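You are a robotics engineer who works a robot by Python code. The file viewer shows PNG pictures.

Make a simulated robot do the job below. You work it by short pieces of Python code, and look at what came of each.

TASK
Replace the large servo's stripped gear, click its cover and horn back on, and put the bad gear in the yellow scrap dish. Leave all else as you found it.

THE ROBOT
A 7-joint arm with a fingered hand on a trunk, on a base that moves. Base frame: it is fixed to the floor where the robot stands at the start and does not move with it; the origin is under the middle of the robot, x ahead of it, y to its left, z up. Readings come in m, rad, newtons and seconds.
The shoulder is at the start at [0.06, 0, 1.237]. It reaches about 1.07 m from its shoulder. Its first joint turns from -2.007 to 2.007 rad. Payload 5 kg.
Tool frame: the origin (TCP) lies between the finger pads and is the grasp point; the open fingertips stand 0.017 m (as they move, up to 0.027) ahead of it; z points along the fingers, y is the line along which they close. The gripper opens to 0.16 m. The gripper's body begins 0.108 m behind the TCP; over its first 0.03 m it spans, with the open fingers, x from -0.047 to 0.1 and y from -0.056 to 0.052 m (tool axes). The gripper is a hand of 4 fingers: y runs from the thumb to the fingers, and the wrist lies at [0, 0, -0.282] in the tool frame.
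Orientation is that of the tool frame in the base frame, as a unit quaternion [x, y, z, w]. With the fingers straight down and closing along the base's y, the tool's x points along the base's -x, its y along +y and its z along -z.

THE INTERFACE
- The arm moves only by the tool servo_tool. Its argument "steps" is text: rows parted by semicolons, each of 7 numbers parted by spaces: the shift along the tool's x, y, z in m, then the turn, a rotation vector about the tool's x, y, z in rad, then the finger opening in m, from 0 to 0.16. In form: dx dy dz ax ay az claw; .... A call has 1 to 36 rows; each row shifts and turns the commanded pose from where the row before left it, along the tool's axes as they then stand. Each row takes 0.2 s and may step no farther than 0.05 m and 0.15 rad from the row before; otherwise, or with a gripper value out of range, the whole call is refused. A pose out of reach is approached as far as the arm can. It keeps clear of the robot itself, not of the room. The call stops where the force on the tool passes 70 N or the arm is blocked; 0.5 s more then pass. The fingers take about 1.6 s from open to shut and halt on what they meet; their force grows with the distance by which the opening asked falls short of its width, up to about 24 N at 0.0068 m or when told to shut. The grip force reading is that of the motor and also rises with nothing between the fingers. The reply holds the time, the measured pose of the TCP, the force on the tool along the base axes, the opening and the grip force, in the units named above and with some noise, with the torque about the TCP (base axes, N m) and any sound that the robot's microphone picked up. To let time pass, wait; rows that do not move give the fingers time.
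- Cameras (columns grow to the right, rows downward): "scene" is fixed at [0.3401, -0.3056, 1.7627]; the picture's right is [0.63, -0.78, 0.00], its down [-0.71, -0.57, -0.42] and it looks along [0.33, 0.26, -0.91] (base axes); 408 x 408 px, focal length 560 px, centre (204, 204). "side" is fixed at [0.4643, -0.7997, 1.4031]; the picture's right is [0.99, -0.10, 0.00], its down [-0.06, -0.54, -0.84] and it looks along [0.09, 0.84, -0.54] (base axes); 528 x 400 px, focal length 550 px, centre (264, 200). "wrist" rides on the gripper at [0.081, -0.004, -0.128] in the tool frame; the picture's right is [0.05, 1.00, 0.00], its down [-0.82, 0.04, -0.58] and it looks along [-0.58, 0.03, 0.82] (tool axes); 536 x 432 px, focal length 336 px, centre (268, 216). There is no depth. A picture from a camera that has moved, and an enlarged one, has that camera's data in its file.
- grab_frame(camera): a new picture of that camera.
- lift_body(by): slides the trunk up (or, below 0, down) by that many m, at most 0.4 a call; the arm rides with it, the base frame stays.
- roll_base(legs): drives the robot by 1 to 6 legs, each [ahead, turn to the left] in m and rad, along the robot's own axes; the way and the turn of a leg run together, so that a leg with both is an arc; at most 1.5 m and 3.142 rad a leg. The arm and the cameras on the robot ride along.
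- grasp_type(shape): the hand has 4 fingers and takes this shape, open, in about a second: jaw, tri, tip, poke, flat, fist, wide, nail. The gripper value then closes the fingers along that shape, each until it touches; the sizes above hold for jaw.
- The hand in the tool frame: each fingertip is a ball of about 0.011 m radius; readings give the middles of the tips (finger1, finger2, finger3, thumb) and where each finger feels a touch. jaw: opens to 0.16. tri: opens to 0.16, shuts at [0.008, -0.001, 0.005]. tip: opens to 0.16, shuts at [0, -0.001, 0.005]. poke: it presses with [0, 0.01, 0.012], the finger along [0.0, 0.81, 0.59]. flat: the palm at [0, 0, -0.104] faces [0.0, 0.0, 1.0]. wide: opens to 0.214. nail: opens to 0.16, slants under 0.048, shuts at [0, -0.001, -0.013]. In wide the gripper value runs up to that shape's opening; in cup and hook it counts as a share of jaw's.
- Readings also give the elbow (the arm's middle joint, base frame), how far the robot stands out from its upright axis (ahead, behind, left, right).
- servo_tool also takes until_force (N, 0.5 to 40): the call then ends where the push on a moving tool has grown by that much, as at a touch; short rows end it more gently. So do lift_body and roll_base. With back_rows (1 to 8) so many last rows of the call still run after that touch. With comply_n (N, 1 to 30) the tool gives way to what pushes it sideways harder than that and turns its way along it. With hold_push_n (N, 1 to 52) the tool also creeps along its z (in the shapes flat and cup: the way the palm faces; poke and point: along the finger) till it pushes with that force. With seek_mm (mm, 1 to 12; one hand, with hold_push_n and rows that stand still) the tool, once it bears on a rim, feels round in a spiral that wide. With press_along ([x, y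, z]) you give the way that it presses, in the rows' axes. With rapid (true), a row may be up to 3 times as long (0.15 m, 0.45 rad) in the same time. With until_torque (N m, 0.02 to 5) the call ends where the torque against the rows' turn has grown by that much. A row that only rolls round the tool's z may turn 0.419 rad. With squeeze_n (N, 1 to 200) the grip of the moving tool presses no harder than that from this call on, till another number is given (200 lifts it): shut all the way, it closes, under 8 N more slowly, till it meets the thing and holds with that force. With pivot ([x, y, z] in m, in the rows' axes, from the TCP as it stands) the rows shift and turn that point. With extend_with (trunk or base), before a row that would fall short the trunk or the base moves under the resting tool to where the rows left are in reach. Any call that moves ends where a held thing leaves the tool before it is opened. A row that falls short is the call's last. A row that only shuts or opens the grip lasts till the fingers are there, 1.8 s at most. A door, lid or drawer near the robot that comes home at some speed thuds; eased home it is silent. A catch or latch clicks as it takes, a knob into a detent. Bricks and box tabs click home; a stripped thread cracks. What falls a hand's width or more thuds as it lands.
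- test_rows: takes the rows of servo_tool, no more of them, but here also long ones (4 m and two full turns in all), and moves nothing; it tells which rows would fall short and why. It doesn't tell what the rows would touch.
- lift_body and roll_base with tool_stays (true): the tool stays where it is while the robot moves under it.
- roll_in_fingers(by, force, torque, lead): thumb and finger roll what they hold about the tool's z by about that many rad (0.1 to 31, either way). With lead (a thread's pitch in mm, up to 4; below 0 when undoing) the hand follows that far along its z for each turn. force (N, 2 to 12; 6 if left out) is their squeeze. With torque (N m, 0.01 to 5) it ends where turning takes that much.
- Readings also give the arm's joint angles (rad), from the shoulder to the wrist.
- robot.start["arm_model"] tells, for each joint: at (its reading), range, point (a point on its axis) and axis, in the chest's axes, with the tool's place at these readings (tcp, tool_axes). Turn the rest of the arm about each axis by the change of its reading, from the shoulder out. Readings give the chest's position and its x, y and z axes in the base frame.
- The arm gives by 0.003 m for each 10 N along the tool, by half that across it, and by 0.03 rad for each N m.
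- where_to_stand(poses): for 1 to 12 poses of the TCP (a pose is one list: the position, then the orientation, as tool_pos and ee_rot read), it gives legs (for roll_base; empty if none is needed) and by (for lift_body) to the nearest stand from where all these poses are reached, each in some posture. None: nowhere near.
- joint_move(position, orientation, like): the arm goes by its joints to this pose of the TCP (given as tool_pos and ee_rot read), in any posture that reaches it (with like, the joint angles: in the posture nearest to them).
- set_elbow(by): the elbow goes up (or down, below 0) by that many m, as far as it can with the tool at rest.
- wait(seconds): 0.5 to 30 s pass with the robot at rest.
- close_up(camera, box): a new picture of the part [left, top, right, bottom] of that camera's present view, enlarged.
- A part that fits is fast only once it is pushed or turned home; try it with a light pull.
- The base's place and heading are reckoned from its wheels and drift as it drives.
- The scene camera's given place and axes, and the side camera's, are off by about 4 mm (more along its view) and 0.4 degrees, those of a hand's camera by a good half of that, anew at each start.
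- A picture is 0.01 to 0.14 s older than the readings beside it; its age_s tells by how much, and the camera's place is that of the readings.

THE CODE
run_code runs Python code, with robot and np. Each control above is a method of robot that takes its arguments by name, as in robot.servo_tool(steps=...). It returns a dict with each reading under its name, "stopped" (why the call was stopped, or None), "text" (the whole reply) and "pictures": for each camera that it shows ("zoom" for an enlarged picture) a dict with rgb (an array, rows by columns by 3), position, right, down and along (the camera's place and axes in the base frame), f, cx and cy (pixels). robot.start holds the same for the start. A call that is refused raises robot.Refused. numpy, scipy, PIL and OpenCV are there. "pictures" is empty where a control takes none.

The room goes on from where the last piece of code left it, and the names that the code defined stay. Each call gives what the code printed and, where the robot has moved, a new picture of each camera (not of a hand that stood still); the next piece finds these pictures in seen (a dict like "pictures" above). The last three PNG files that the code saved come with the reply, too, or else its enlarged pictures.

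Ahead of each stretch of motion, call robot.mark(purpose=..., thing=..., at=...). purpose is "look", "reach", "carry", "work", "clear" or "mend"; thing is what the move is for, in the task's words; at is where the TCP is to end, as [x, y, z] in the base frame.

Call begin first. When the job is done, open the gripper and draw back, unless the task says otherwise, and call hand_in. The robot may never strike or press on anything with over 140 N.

Request:
begin()

```text
The code runs in /workdir/runs/start0.
time: 0.0
tool_pos: [0.3696, -0.3555, 1.185]
ee_rot: [-0.001, 1.0, 0.001, 0.0]
ft_force: [0.3, 0.7, 0.5]
moment: [0.02, -0.01, 0.0]
finger_gap: 0.16
gripper_force: 0.0
shape: jaw
fingertips: [[0.0299, 0.09, 0.0066], [0.0007, 0.0894, 0.0062], [-0.0294, 0.0897, 0.0068], [-0.0003, -0.0929, 0.0038]]
joint angles: [1.475, 0.211, 0.698, 1.878, -0.517, 1.302, -2.655]
elbow: [0.0945, -0.1056, 1.6101]
trunk travel left (down, up): [-0.846, 0.144]
robot x, y, heading: [0.0007, 0.0009, 0.0]
stands out: [0.435, 0.302, 0.345, 0.464]
chest position: [-0.0008, 0.0003, 1.2365]
chest axes: [[1.0, 0.0, 0.0], [0.0, 1.0, 0.0], [0.0, 0.0, 1.0]]
at 0 s; pictures: scene, wrist, side
```

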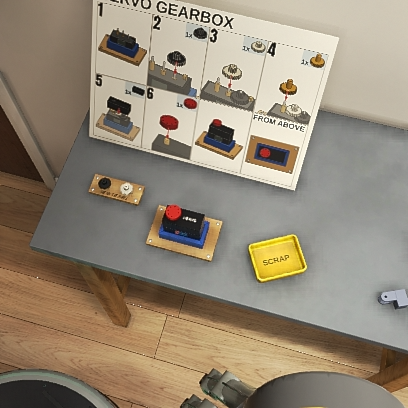

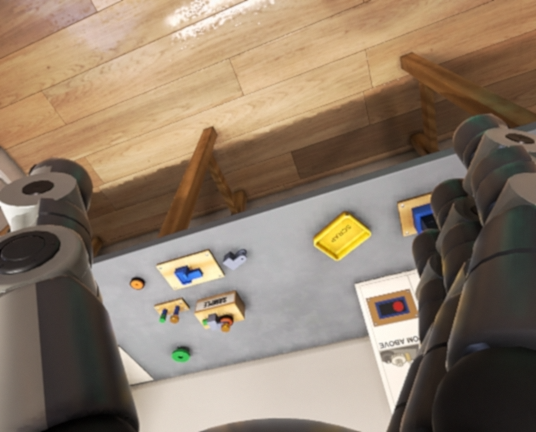

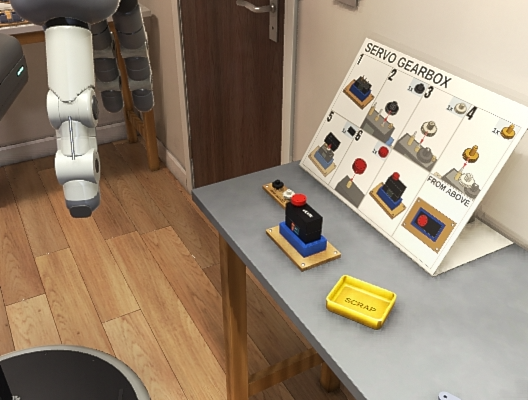

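```python
from PIL import Image
import json
print(robot.start.keys())
print(robot.start['arm_model'])
for c,p in robot.start['pictures'].items():
    print(c,{k:v for k,v in p.items() if k!='rgb'})
def save(p,name,s=1):
    im=Image.fromarray(np.array(p['rgb']).astype(np.uint8))
    if s!=1: im=im.resize((int(im.width*s),int(im.height*s)),Image.LANCZOS)
    im.save(name)
z=robot.close_up(camera='scene',box=[85,0,215,130]); print(z['text']); print(z['pictures']['zoom']['rgb'].shape)
save(z['pictures']['zoom'],'a.png')
z=robot.close_up(camera='scene',box=[200,10,340,150]); save(z['pictures']['zoom'],'b.png')
z=robot.close_up(camera='scene',box=[80,70,310,200]); save(z['pictures']['zoom'],'c.png')
```

```text
dict_keys(['stopped', 'text', 'time', 'tool_pos', 'ee_rot', 'ft_force', 'moment', 'finger_gap', 'gripper_force', 'shape', 'fingertips', 'joint angles', 'elbow', 'trunk travel left (down, up)', 'robot x, y, heading', 'stands out', 'chest position', 'chest axes', 'pictures', 'arm_model'])
{'at': [1.47568, 0.21136, 0.69866, 1.87797, -0.51627, 1.30289, -2.65412], 'range': [[-1.95477, 1.95477], [-0.31416, 2.70526], [-2.56563, 2.56563], [0.03491, 2.56563], [-2.86234, 2.86234], [-2.86234, 2.86234], [-3.00197, 3.00197]], 'point': [[0.06, 0.0001, -0.0999], [0.06, 0.0001, 0.0001], [0.0623, -0.0242, 0.1135], [0.0958, -0.1078, 0.372], [0.1896, -0.1979, 0.3505], [0.3693, -0.3554, 0.2305], [0.3692, -0.3554, 0.1605]], 'axis': [[0.0, 0.0, -1.0], [0.9955, 0.095, 0.0], [0.0199, -0.2087, 0.9778], [0.7025, 0.6988, 0.1349], [0.672, -0.589, -0.4488], [0.7651, 0.4051, -0.5005], [-0.0003, -0.0003, -1.0]], 'slides': [False, False, False, False, False, False, False], 'tcp': [0.3692, -0.3554, -0.0512], 'tool_axes': [[-1.0, 0.0005, 0.0003], [0.0005, 1.0, -0.0003], [-0.0003, -0.0003, -1.0]]}
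scene {'position': array([ 0.3401, -0.3056,  1.7627]), 'right': array([ 0.628 , -0.7782,  0.    ]), 'down': array([-0.7069, -0.5705, -0.4182]), 'along': array([ 0.3254,  0.2626, -0.9084]), 'f': 560.5, 'cx': 204.0, 'cy': 204.0, 'age_s': 0.108}
wrist {'position': array([ 0.2878, -0.3585,  1.314 ]), 'right': array([-5.320e-02,  9.986e-01, -2.000e-04]), 'down': array([0.8159, 0.0436, 0.5765]), 'along': array([ 0.5756,  0.0305, -0.8171]), 'f': 335.5, 'cx': 268.0, 'cy': 216.0, 'age_s': 0.02}
side {'position': array([ 0.4643, -0.7997,  1.4031]), 'right': array([ 0.9945, -0.1048,  0.    ]), 'down': array([-0.0569, -0.5397, -0.84  ]), 'along': array([ 0.088 ,  0.8353, -0.5426]), 'f': 549.5, 'cx': 264.0, 'cy': 200.0, 'age_s': 0.089}
3.14 times; it has an f, cx and cy of its own
(408, 408, 3)
at 0 s; pictures: a.png, b.png, c.png
```

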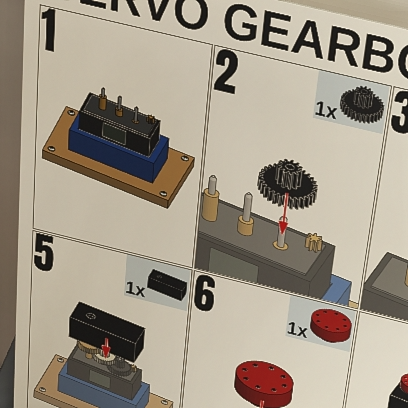

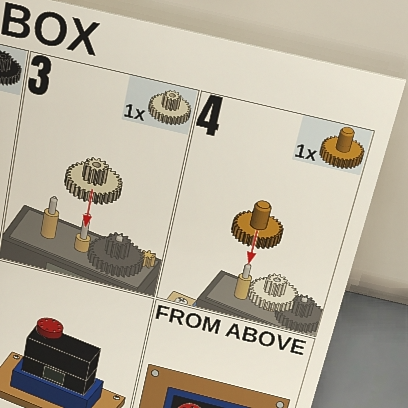

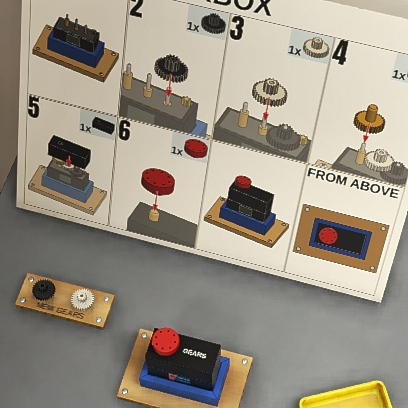

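```python
def zoom(cam,box,name,s=2):
    z=robot.close_up(camera=cam,box=box)['pictures']['zoom']
    save(z,name,s); return z
zs1=zoom('scene',[145,190,225,270],'a.png')
zs2=zoom('scene',[82,155,150,223],'b.png')
zd1=zoom('side',[255,175,355,275],'c.png')
for z in (zs1,zs2,zd1): print({k:v for k,v in z.items() if k!='rgb'}, z['rgb'].shape)
```

```text
{'position': array([ 0.3401, -0.3056,  1.7627]), 'right': array([ 0.628 , -0.7782,  0.    ]), 'down': array([-0.7069, -0.5705, -0.4182]), 'along': array([ 0.3254,  0.2626, -0.9084]), 'f': 2858.5, 'cx': 300.9, 'cy': 71.4, 'age_s': 0.108} (408, 408, 3)
{'position': array([ 0.3401, -0.3056,  1.7627]), 'right': array([ 0.628 , -0.7782,  0.    ]), 'down': array([-0.7069, -0.5705, -0.4182]), 'along': array([ 0.3254,  0.2626, -0.9084]), 'f': 3362.9, 'cx': 732.0, 'cy': 294.0, 'age_s': 0.108} (408, 408, 3)
{'position': array([ 0.4643, -0.7997,  1.4031]), 'right': array([ 0.9945, -0.1048,  0.    ]), 'down': array([-0.0569, -0.5397, -0.84  ]), 'along': array([ 0.088 ,  0.8353, -0.5426]), 'f': 2198.0, 'cx': 100.0, 'cy': 100.0, 'age_s': 0.089} (400, 528, 3)
at 0 s; pictures: a.png, b.png, c.png
```

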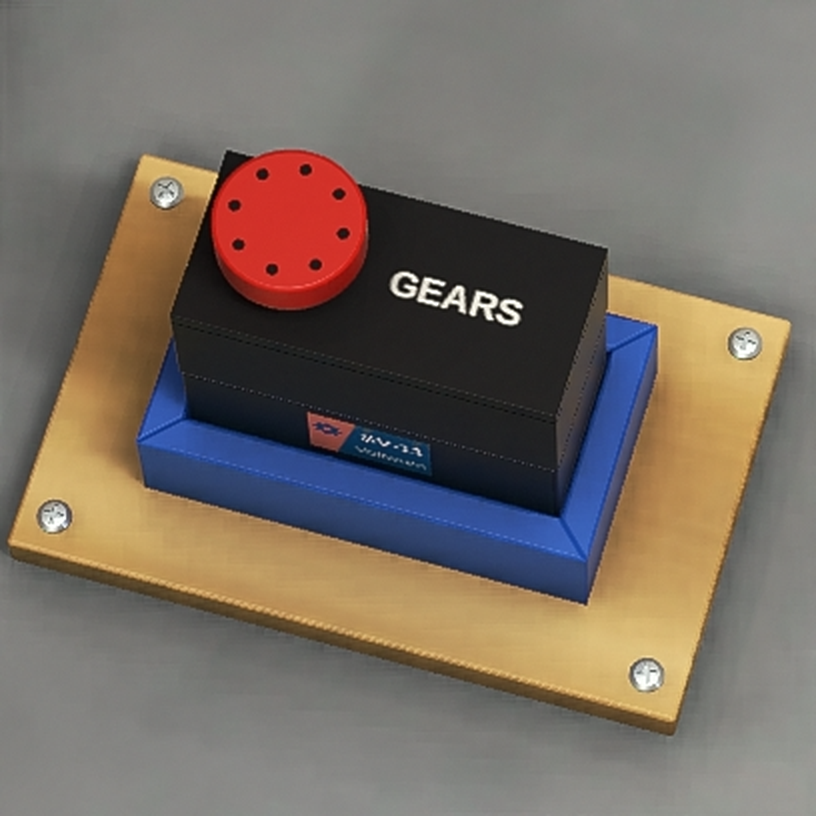

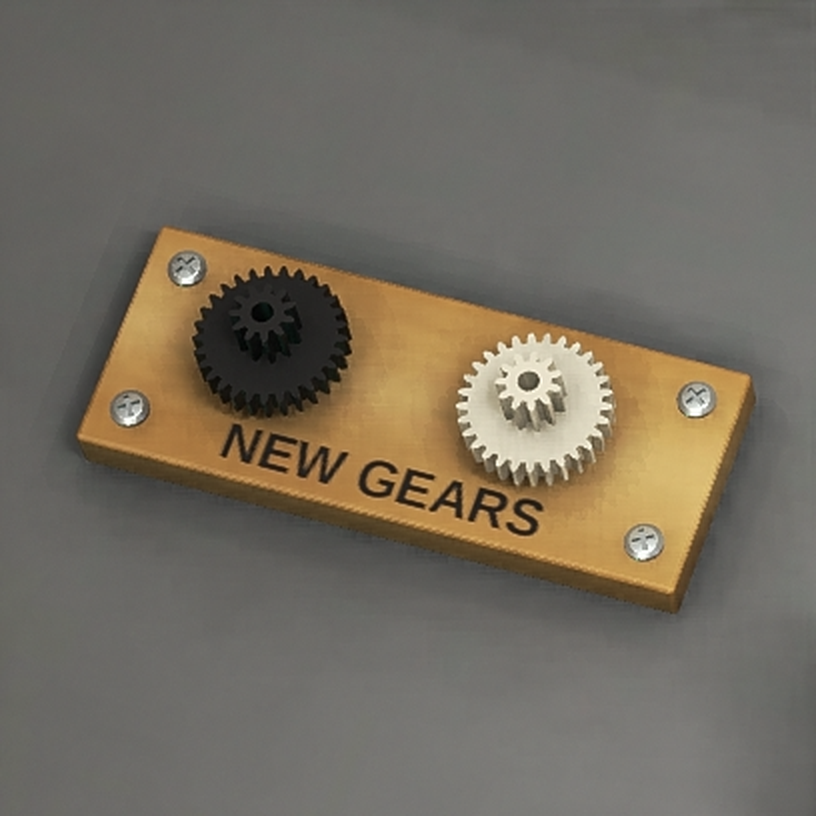

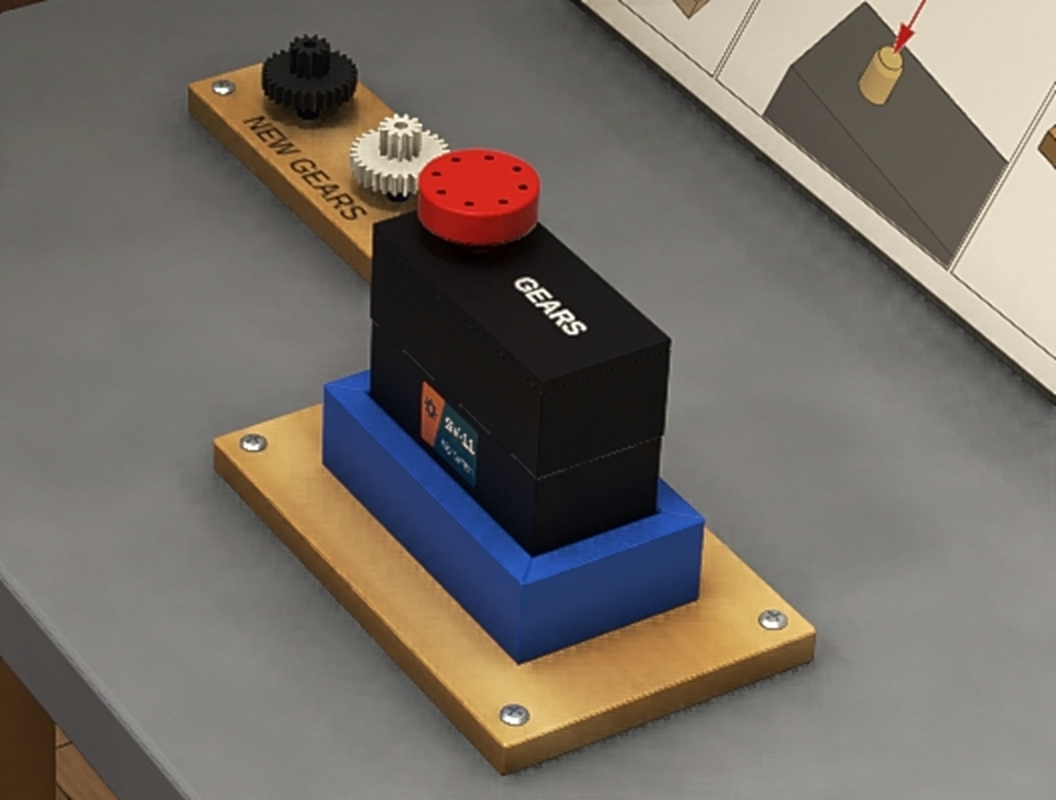

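```python
from scipy.spatial.transform import Rotation as Rot
np.set_printoptions(precision=4,suppress=True,linewidth=160)
def ray(p,u,v,s=1):
    u=u/s; v=v/s
    d=np.array(p['along'])+np.array(p['right'])*(u-p['cx'])/p['f']+np.array(p['down'])*(v-p['cy'])/p['f']
    return np.array(p['position']),d/np.linalg.norm(d)
def tri(*rs):
    A=np.zeros((3,3));b=np.zeros(3)
    for o,d in rs:
        M=np.eye(3)-np.outer(d,d);A+=M;b+=M@o
    x=np.linalg.solve(A,b)
    return x,[float(np.linalg.norm(np.cross(x-o,d))) for o,d in rs]
def onz(p,u,v,z,s=1):
    o,d=ray(p,u,v,s); return o+d*(z-o[2])/d[2]
def proj(p,X,s=1):
    v=np.array(X)-np.array(p['position'])
    a=v@p['along']
    return np.array([p['cx']+p['f']*(v@p['right'])/a,p['cy']+p['f']*(v@p['down'])/a])*s
pairs={'screwFL':(zs1,(54,516),(253,442)),'screwFR':(zs1,(647,675),(514,714)),'screwBR':(zs1,(744,343),(772,619)),
'horn':(zs1,(289,219),(479,181)),
'covFL':(zs1,(171,318),(373,225)),'covFR':(zs1,(557,416),(542,382)),'covBR':(zs1,(608,249),(671,339)),
'covFRb':(zs1,(555,469),(539,478)),'covFLb':(zs1,(181,374),(371,318)),
'blueFR':(zs1,(588,565),(523,584)),'blueFL':(zs1,(137,442),(325,385)),'blueBR':(zs1,(658,326),(705,519)),'blueFRb':(zs1,(587,604),(521,662)),
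'boardFR':(zs1,(674,722),(504,748)),'boardFRb':(zs1,(673,737),(504,775)),
'blk':(zs2,(262,312),(311,42)),'wht':(zs2,(528,380),(402,124)),'nscrew':(zs2,(129,408),(223,88))}
P={}
for k,(z,a,b) in pairs.items():
    x,e=tri(ray(z,*a,2),ray(zd1,*b,2));P[k]=x;print(k,x,np.round(e,4))
z=zoom('side',[300,30,528,280],'a.png')
z=zoom('scene',[240,220,320,300],'b.png')
z=zoom('wrist',[110,230,270,380],'c.png')
```

```text
screwFL [ 0.5604 -0.0036  0.8204] [0.0003 0.0003]
screwFR [ 0.6033 -0.1032  0.8195] [0.0002 0.0002]
screwBR [ 0.6632 -0.0774  0.8192] [0.0001 0.0001]
horn [ 0.6056 -0.0249  0.9006] [0.0001 0.0001]
covFL [ 0.5843 -0.0163  0.8853] [0. 0.]
covFR [ 0.6109 -0.0774  0.885 ] [0.0003 0.0003]
covBR [ 0.6399 -0.065   0.8849] [0.0001 0.0001]
covFRb [ 0.6112 -0.0767  0.86  ] [0. 0.]
covFLb [ 0.5843 -0.0164  0.8611] [0. 0.]
blueFR [ 0.6067 -0.0874  0.8409] [0. 0.]
blueFL [ 0.5751 -0.0124  0.8411] [0.0001 0.0001]
blueBR [ 0.649  -0.0689  0.8406] [0.0001 0.0001]
blueFRb [ 0.6072 -0.0868  0.8197] [0.0001 0.0001]
boardFR [ 0.5999 -0.1119  0.8179] [0.0003 0.0003]
boardFRb [ 0.5999 -0.112   0.8107] [0. 0.]
blk [0.5904 0.1337 0.8418] [0.0001 0.0001]
wht [0.6076 0.0944 0.8409] [0. 0.]
nscrew [0.5703 0.1481 0.821 ] [0.0003 0.0003]
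at 0 s; pictures: a.png, b.png, c.png
```

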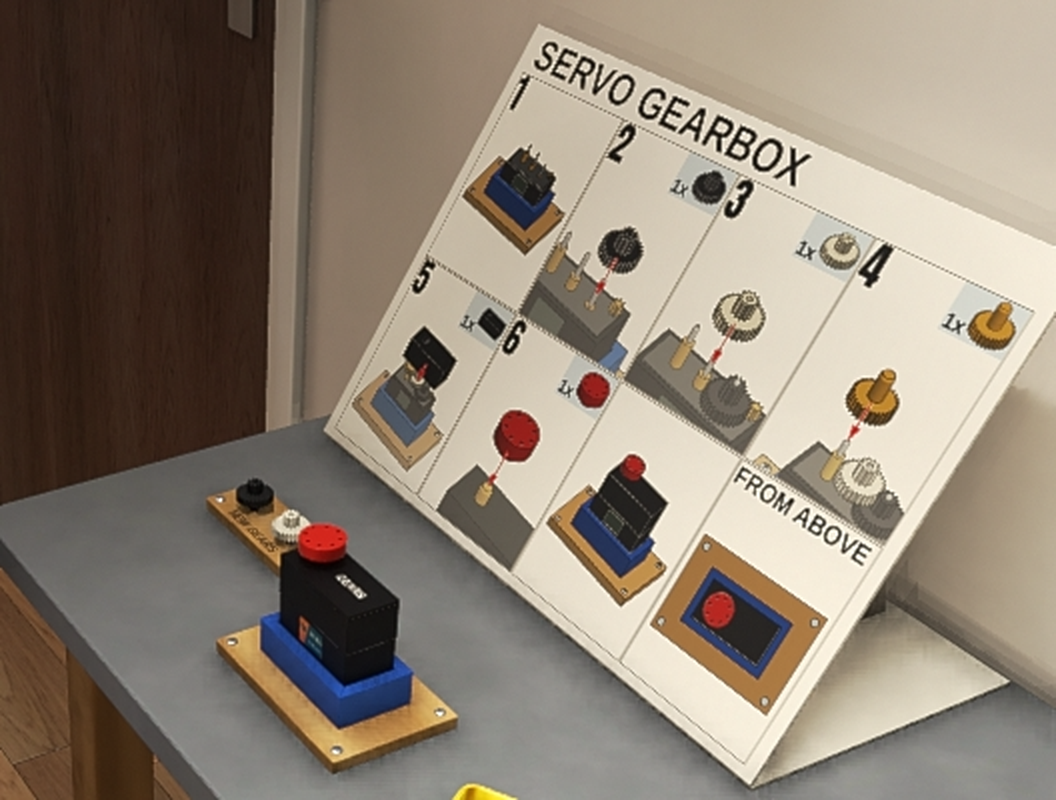

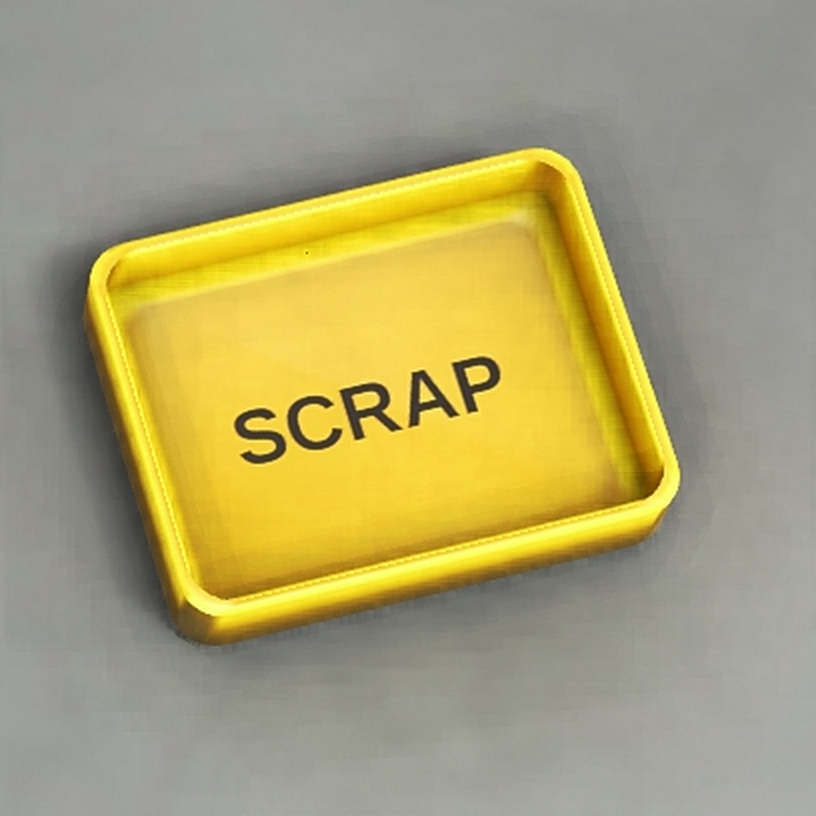

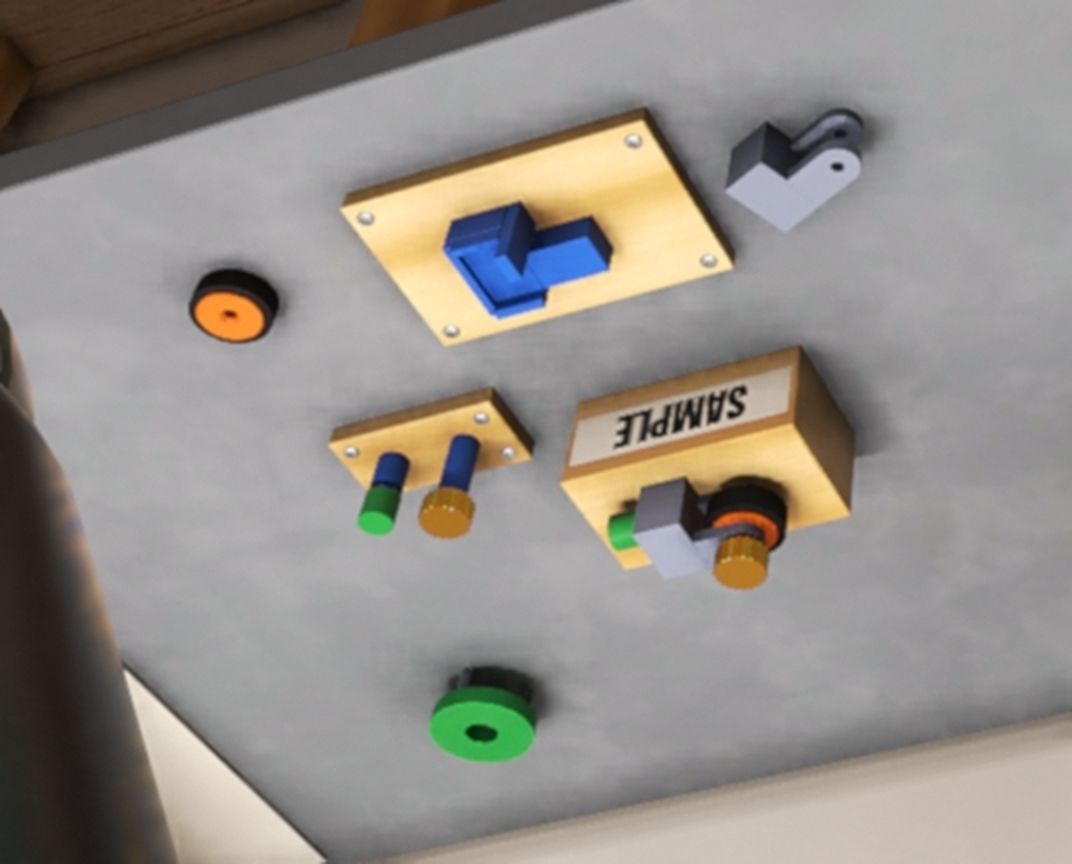

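```python
z=zoom('scene',[140,25,208,93],'a.png')
z=zoom('scene',[195,45,263,113],'b.png')
z=zoom('scene',[255,58,323,126],'c.png')
```

```text
at 0 s; pictures: a.png, b.png, c.png
```

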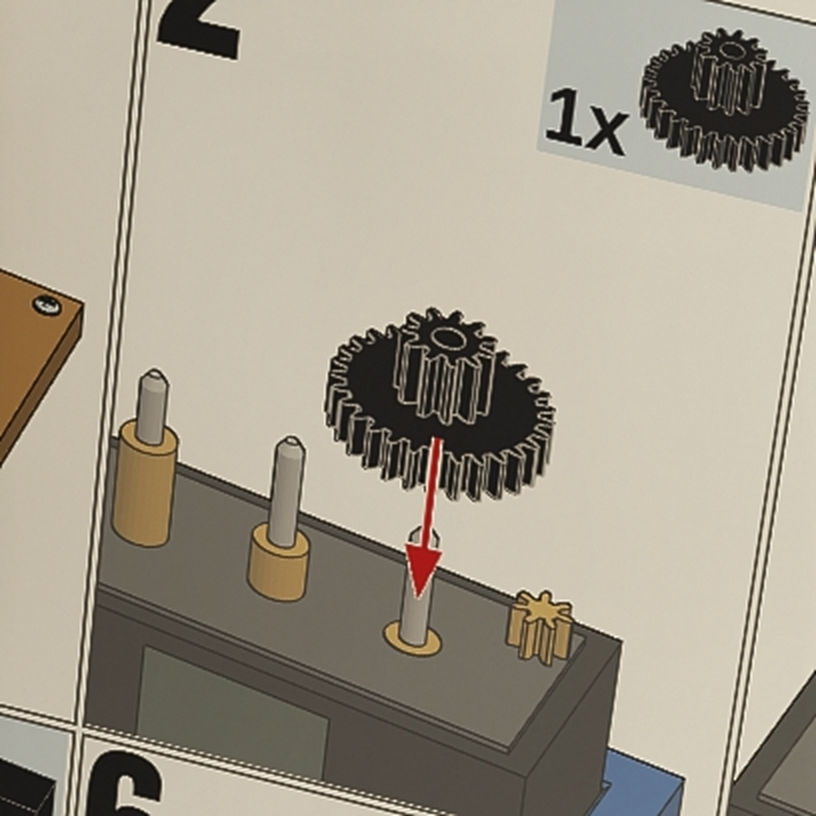

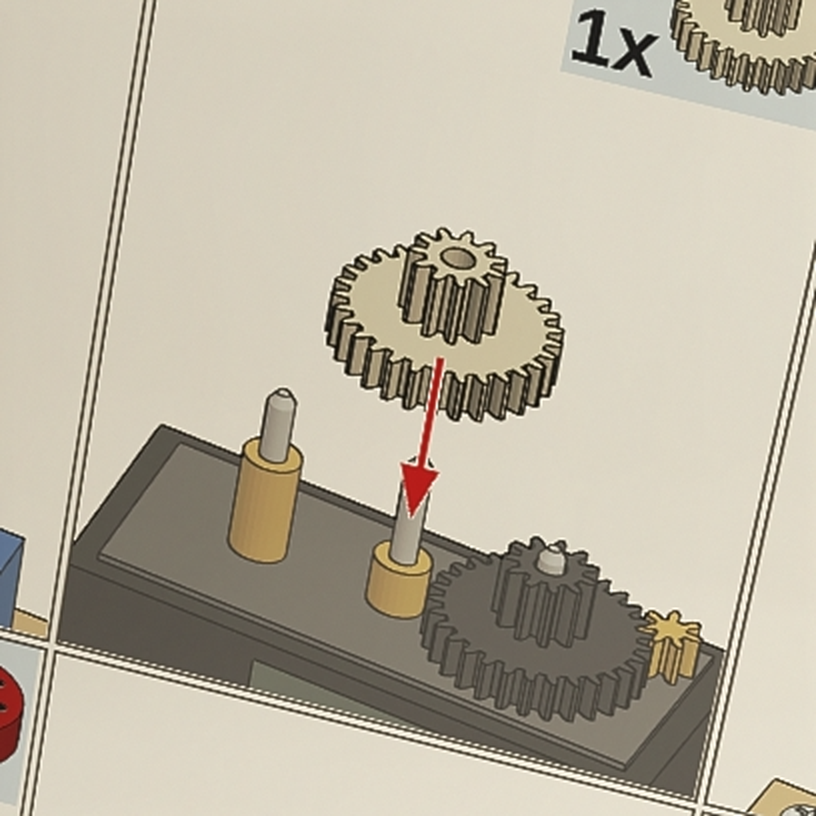

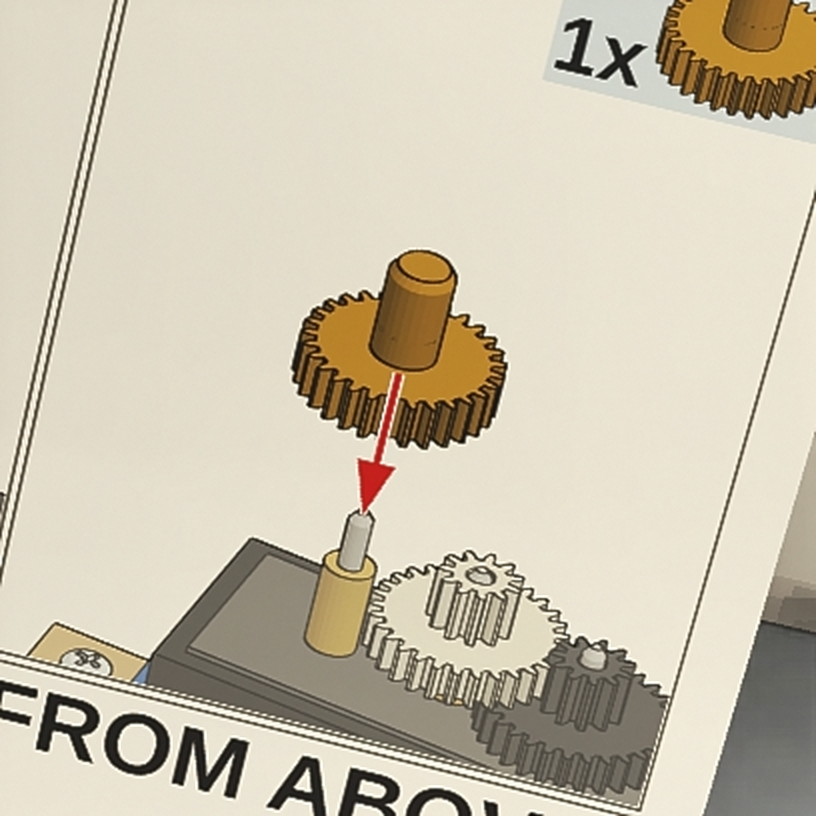

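```python
z=zoom('scene',[88,10,156,78],'a.png')
z=zoom('scene',[84,78,152,146],'b.png')
z=zoom('scene',[138,92,206,160],'c.png')
S=robot.start['pictures']['scene'];D=robot.start['pictures']['side']
for k,a,b in [('bBL',(89,137),(300.5,164)),('bBR',(295,190),(434,276)),('dish',(277,258),(361,300)),('tblFL',(30,246),(192,189))]:
    print(k,tri(ray(S,*a),ray(D,*b)))
print('bTR',onz(S,338,37,1.0), onz(D,366,38,1.0))
```

```text
bBL (array([0.6512, 0.234 , 0.8189]), [0.0020207541657268797, 0.0020207541657269175])
bBR (array([ 0.8119, -0.1462,  0.8118]), [0.0004525969199847105, 0.0004525969199848021])
dish (array([ 0.6757, -0.2003,  0.8231]), [0.00022433337508301113, 0.00022433337508301712])
tblFL (array([0.4182, 0.1588, 0.8169]), [0.00016817141107334374, 0.00016817141107318648])
bTR [ 1.0078 -0.0657  1.    ] [0.8598 0.5327 1.    ]
at 0 s; pictures: a.png, b.png, c.png
```

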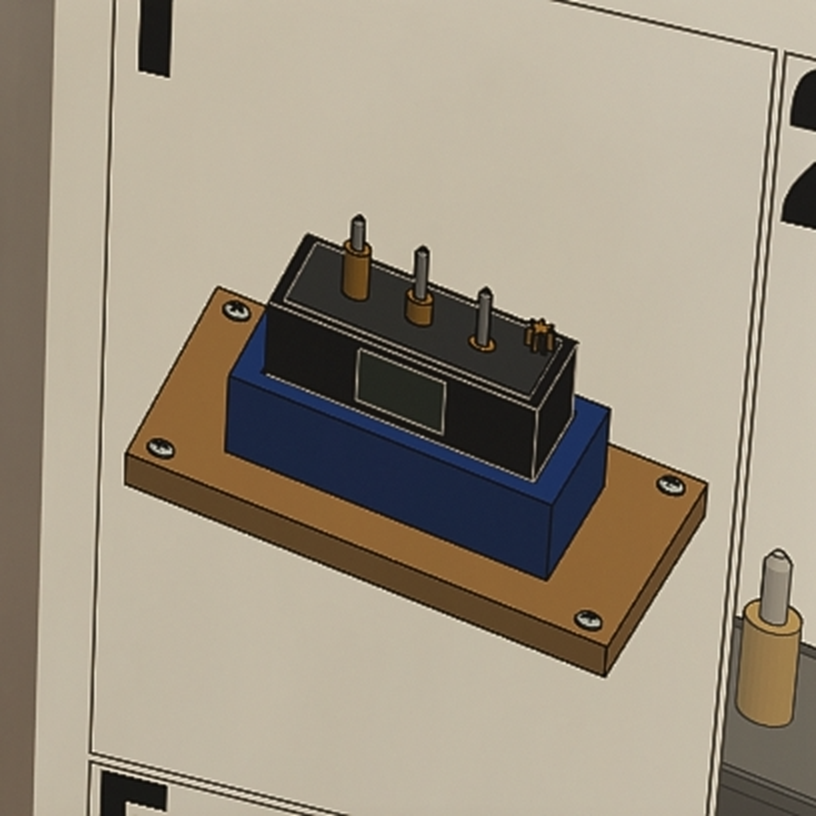

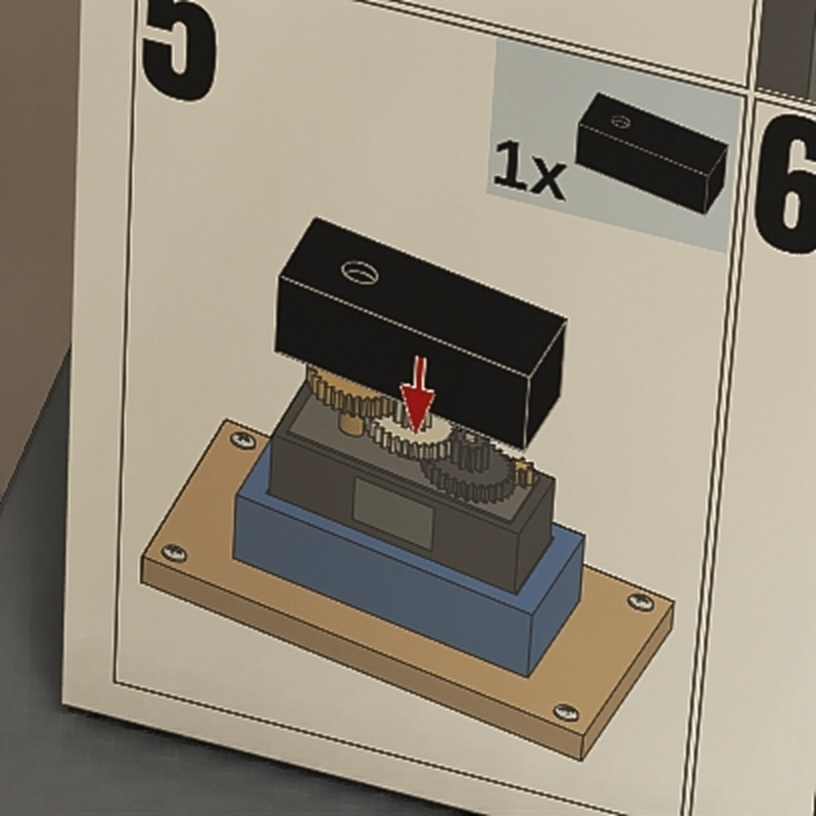

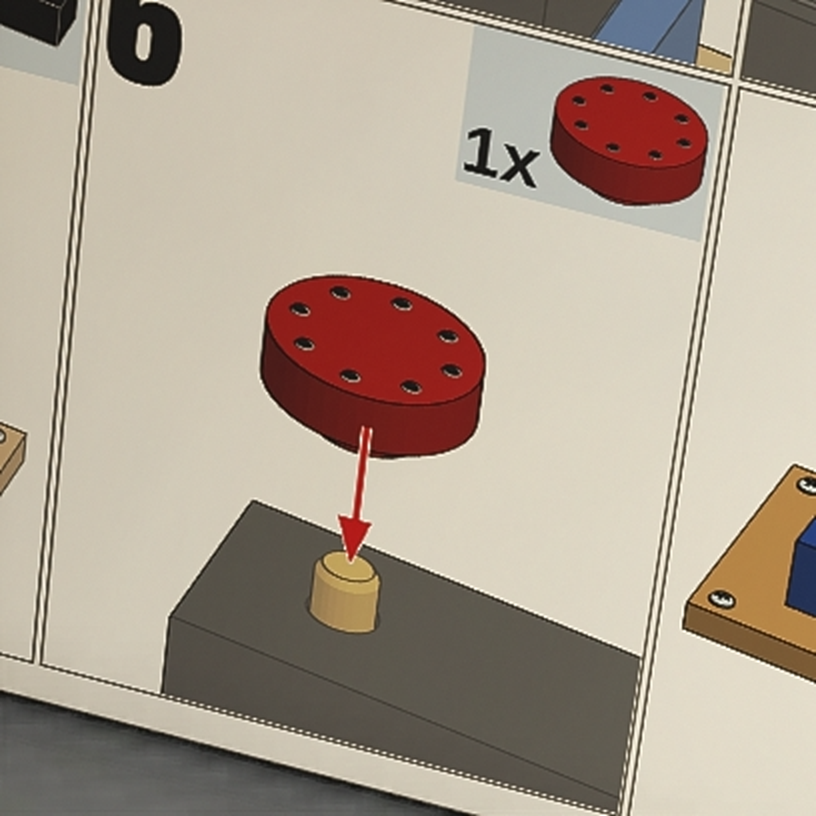

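```python
g=robot.grab_frame(camera='wrist'); print(g.keys(), g['text'])
ang=np.arctan2(-(P['screwFR']-P['screwFL'])[0],(P['screwFR']-P['screwFL'])[1]); 
du=P['screwFR']-P['screwFL']; print(np.degrees(np.arctan2(du[0],-du[1])))
du=P['covFR']-P['covFL']; print(np.degrees(np.arctan2(du[0],-du[1])))
du=P['blueFR']-P['blueFL']; print(np.degrees(np.arctan2(du[0],-du[1])))
du=P['screwBR']-P['screwFR']; print(np.degrees(np.arctan2(du[1],du[0])))
th=np.radians(23.3)
U=np.array([np.sin(th),-np.cos(th),0]);W=np.array([np.cos(th),np.sin(th),0]);Z=np.array([0,0,1.])
def uw(X): return np.array([X@U,X@W,X[2]])
def xyz(u,w,z): return u*U+w*W+z*Z
for k in P: print(k,uw(P[k]))
R0=Rot.from_matrix(np.array([-U,W,-Z]).T)
print(R0.as_quat())
last=robot.start
def pose(r=None):
    r=r or last
    return np.array(r['tool_pos']),Rot.from_quat(r['ee_rot'])
def rows_for(p,R,poses):
    out=[]
    for q,Q,g in poses:
        d=R.inv().apply(q-p); a=(R.inv()*Q).as_rotvec()
        out.append(' '.join('%.5f'%x for x in [*d,*a,g])); p,R=q,Q
    return '; '.join(out)
p,R=pose()
for t in [xyz(0.2645,0.5454,0.96),xyz(0.2645,0.5454,0.87),xyz(0.08,0.51,0.83),xyz(0.113,0.595,0.84),xyz(0.453,0.54,0.84)]:
    print(robot.test_rows(steps=rows_for(p,R,[(t,R0,0.05)]))['text'])
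z=zoom('side',[40,40,180,230],'a.png')
```

```text
dict_keys(['stopped', 'text', 'taken', 'pictures']) taken
23.28451279724317
23.51042994805177
22.842214844105005
23.261459212643228
screwFL [0.225  0.5133 0.8204]
screwFR [0.3334 0.5133 0.8195]
screwBR [0.3334 0.5785 0.8192]
horn [0.2624 0.5463 0.9006]
covFL [0.2461 0.5302 0.8853]
covFR [0.3127 0.5304 0.885 ]
covBR [0.3128 0.562  0.8849]
covFRb [0.3122 0.531  0.86  ]
covFLb [0.2462 0.5302 0.8611]
blueFR [0.3203 0.5227 0.8409]
blueFL [0.2388 0.5233 0.8411]
blueBR [0.32   0.5689 0.8406]
blueFRb [0.3199 0.5234 0.8197]
boardFR [0.34   0.5067 0.8179]
boardFRb [0.3401 0.5067 0.8107]
blk [0.1108 0.5951 0.8418]
wht [0.1537 0.5954 0.8409]
nscrew [0.0896 0.5824 0.821 ]
[0.5498 0.8353 0.     0.    ]
every row is in reach
fingertips at the last pose, as now bent (base frame): [[0.677, 0.035, 0.952], [0.689, 0.007, 0.952], [0.7, -0.02, 0.953], [0.521, -0.064, 0.956]]
every row is in reach
fingertips at the last pose, as now bent (base frame): [[0.677, 0.034, 0.862], [0.689, 0.007, 0.862], [0.7, -0.021, 0.863], [0.521, -0.065, 0.866]]
every row is in reach
fingertips at the last pose, as now bent (base frame): [[0.572, 0.19, 0.822], [0.583, 0.163, 0.822], [0.595, 0.135, 0.822], [0.416, 0.091, 0.825]]
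every row is in reach
fingertips at the last pose, as now bent (base frame): [[0.663, 0.193, 0.832], [0.675, 0.166, 0.832], [0.686, 0.138, 0.832], [0.507, 0.094, 0.835]]
every row is in reach
fingertips at the last pose, as now bent (base frame): [[0.746, -0.141, 0.833], [0.758, -0.169, 0.833], [0.77, -0.196, 0.833], [0.59, -0.24, 0.836]]
at 0 s; pictures: scene, wrist, side, a.png
```

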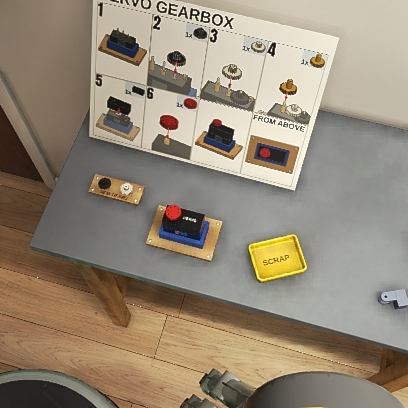

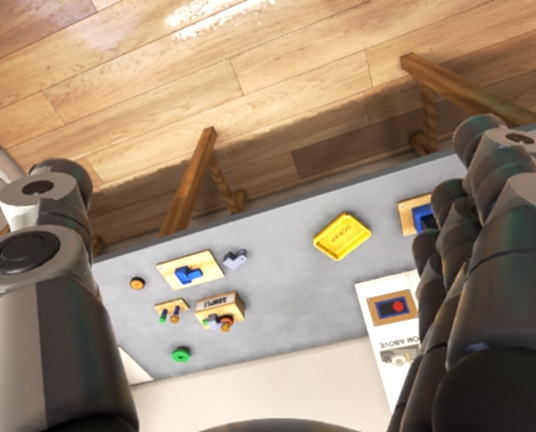

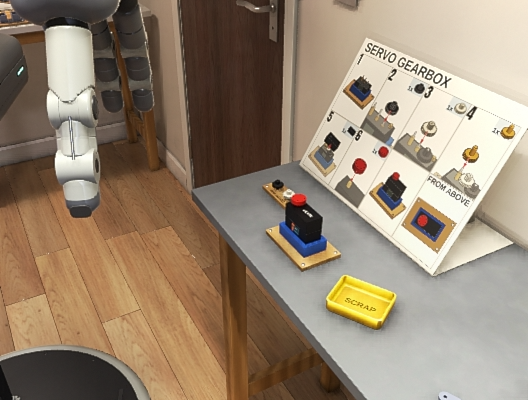

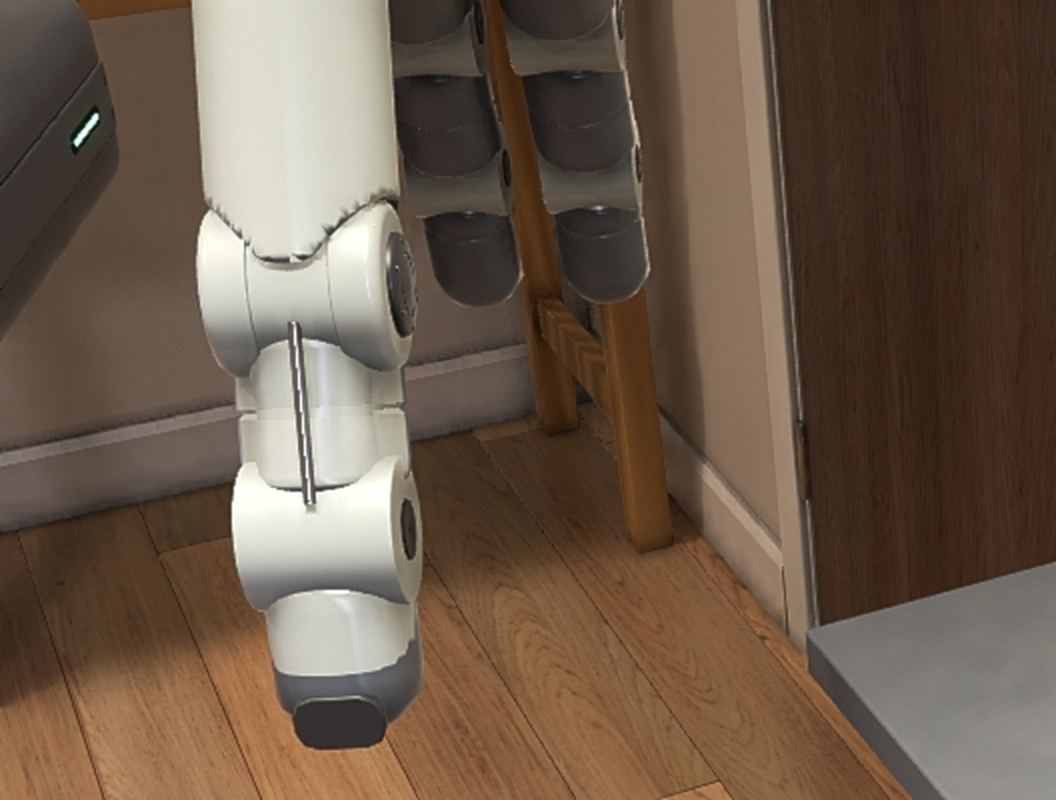

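```python
from scipy.spatial.transform import Slerp
LOG=[]
def show(r):
    p,R=pose(r)
    e=(R*R0.inv()).as_rotvec()
    print('t',r['time'],'uw',uw(p),'rot(uwz)',np.round(uw(e),4),'F(uwz)',np.round(uw(np.array(r['ft_force'])),2),'M',np.round(uw(np.array(r['moment'])),3),'gap',r['finger_gap'],'gf',r['gripper_force'],'stop',r['stopped'])
    extra=[l for l in r['text'].split('\n') if not any(l.startswith(k) for k in ['time','tool_pos','ee_rot','ft_force','moment','finger_gap','gripper_force','shape','joint angles','elbow','trunk travel','robot x','stands out','chest'])]
    for l in extra: print('   ',l)
def do(r):
    global last
    last=r; LOG.append({k:v for k,v in r.items() if k!='pictures'}); show(r); return r
def path(pts,g0,g1=None,R1=None,step=0.035,start=None,ease=True,n=None,gfrac=(0,1)):
    """smooth path through pts (base xyz), corners rounded"""
    p,R=start or pose()
    R1=R1 or R0
    g1=g0 if g1 is None else g1
    Q=[p]+[np.array(x) for x in pts]
    for _ in range(3):
        if len(Q)<3: break
        N=[Q[0]]
        for i in range(1,len(Q)-1):
            a=Q[i-1]-Q[i];b=Q[i+1]-Q[i]
            N+= [Q[i]+a*min(0.25,0.03/max(np.linalg.norm(a),1e-9)),Q[i]+b*min(0.25,0.03/max(np.linalg.norm(b),1e-9))]
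        Q=N+[Q[-1]]
    Q=np.array(Q);s=np.r_[0,np.cumsum(np.linalg.norm(np.diff(Q,axis=0),axis=1))];L=s[-1]
    A=(R.inv()*R1).magnitude()
    if n is None: n=max(1,int(np.ceil(max(L/step,A/0.1))))
    t=np.arange(1,n+1)/n
    if ease and n>2: t=0.4*t+0.6*(3*t*t-2*t**3)
    sl=Slerp([0,1],Rot.concatenate([R,R1]))
    out=[]
    for k in t:
        k=min(k,1.0)
        q=np.array([np.interp(k*L,s,Q[:,j]) for j in range(3)])
        gk=np.clip((k-gfrac[0])/(gfrac[1]-gfrac[0]),0,1)
        out.append((q,sl(k),g0+(g1-g0)*gk))
    return rows_for(p,R,out)
robot.mark(purpose='reach',thing='horn',at=list(xyz(0.2624,0.5463,0.9)))
do(robot.grasp_type(shape='tip'))
r=do(robot.servo_tool(steps=path([xyz(0.27,0.535,1.02),xyz(0.2624,0.5463,0.94)],0.16,0.046,gfrac=(0,0.7))))
print(r['text'])
```

```text
t 0.9 uw [0.4728 0.1988 1.185 ] rot(uwz) [0.0018 0.0012 1.1661] F(uwz) [1.21 0.02 0.  ] M [-0.013 -0.005  0.01 ] gap 0.16 gf 0.1 stop None
    fingertips: [[0.0301, 0.1232, -0.0143], [0.0007, 0.0894, 0.0062], [-0.0301, 0.1229, -0.0138], [-0.0004, -0.092, 0.0044]]
t 4.4 uw [0.2623 0.545  0.9379] rot(uwz) [-0.0011 -0.0055 -0.0035] F(uwz) [-0.16  0.39  0.9 ] M [0.008 0.018 0.01 ] gap 0.0463 gf 0.0 stop None
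    fingertips: [[0.0295, 0.122, -0.0127], [0.0002, 0.0343, 0.0065], [-0.0304, 0.1222, -0.0121], [-0.0006, -0.0358, 0.0044]]
    joints allow a turn about the tool's z of: [5.061, -2.967]
time: 4.4
tool_pos: [0.6043, -0.0253, 0.9379]
ee_rot: [0.551, 0.834, -0.002, 0.002]
ft_force: [0.3, 0.3, 0.9]
moment: [0.02, 0.0, 0.01]
finger_gap: 0.0463
gripper_force: 0.0
shape: tip
fingertips: [[0.0295, 0.122, -0.0127], [0.0002, 0.0343, 0.0065], [-0.0304, 0.1222, -0.0121], [-0.0006, -0.0358, 0.0044]]
joint angles: [0.384, 0.738, 0.433, 1.808, -0.675, 0.812, -0.304]
elbow: [0.3335, -0.09, 1.4993]
joints allow a turn about the tool's z of: [5.061, -2.967]
trunk travel left (down, up): [-0.846, 0.144]
robot x, y, heading: [0.0007, 0.0009, 0.0]
stands out: [0.746, 0.302, 0.345, 0.345]
chest position: [-0.0007, 0.0004, 1.2364]
chest axes: [[1.0, 0.0, -0.0001], [0.0, 1.0, 0.0], [0.0001, 0.0, 1.0]]
at 4 s; pictures: scene, wrist, side
```

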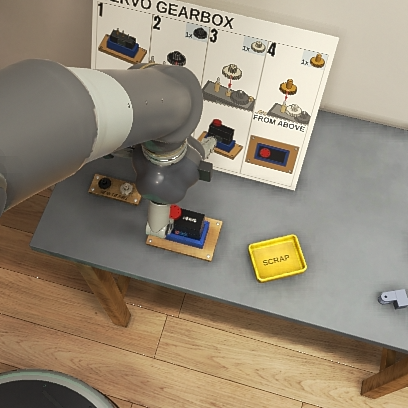

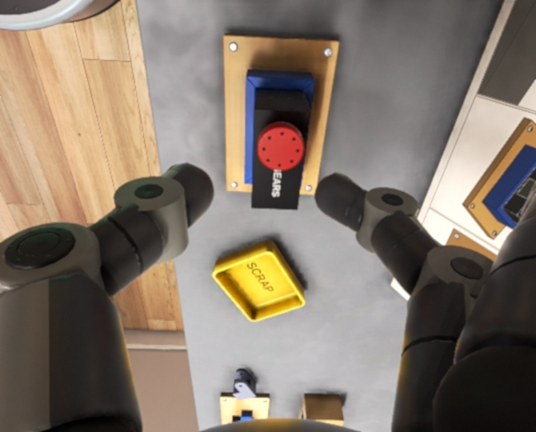

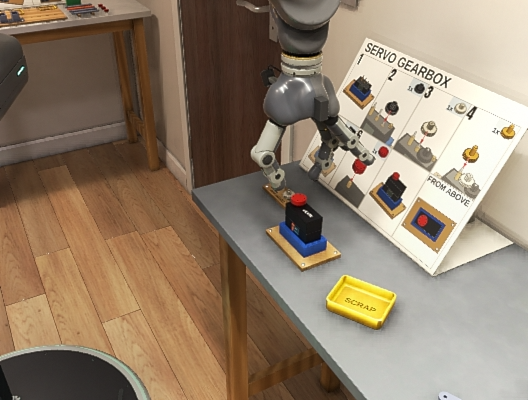

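```python
zw1=zoom('wrist',[200,25,360,215],'a.png')
zd=zoom('side',[240,110,380,250],'b.png')
zs=zoom('scene',[135,170,235,270],'c.png')
print({k:v for k,v in zw1.items() if k!='rgb'})
for k in P: print(k,proj(zw1,P[k],2))
p,R=pose()
for t in last['fingertips']: print(t,proj(zd,p+R.apply(t),2),proj(zs,p+R.apply(t),2),proj(seen['wrist'],p+R.apply(t)))
```

```text
{'position': array([0.5676, 0.047 , 1.065 ]), 'right': array([ 0.8983,  0.4395, -0.0003]), 'down': array([ 0.3583, -0.7319,  0.5796]), 'along': array([ 0.2545, -0.5207, -0.8149]), 'f': 762.9, 'cx': 240.7, 'cy': 434.3, 'age_s': 0.025}
screwFL [286.5659 137.0669]
screwFR [301.6222 764.4692]
screwBR [646.3904 778.2382]
horn [502.7238 624.2307]
covFL [375.3866 437.6856]
covFR [373.4748 883.5724]
covBR [588.9353 892.3953]
covFRb [385.9598 788.7781]
covFLb [385.4886 374.9362]
blueFR [342.9166 766.891 ]
blueFL [345.0183 275.8383]
blueBR [610.3723 775.465 ]
blueFRb [355.1021 704.4723]
boardFR [268.6127 788.5436]
boardFRb [272.7626 768.8631]
blk [ 1108.7745 -1107.168 ]
wht [ 997.3998 -494.5057]
nscrew [  969.3419 -1359.0873]
[0.0295, 0.122, -0.0127] [748.4956 219.007 ] [ 334.6708 -304.5888] [597.2472 165.0151]
[0.0002, 0.0343, 0.0065] [562.3935 383.1598] [351.0681 134.4595] [343.9249 194.4587]
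[-0.0304, 0.1222, -0.0121] [869.8592 301.3614] [ 612.748  -237.0436] [520.2442 276.7331]
[-0.0006, -0.0358, 0.0044] [359.8497 438.2836] [250.5742 437.9216] [192.4162 191.6398]
at 4 s; pictures: a.png, b.png, c.png
```

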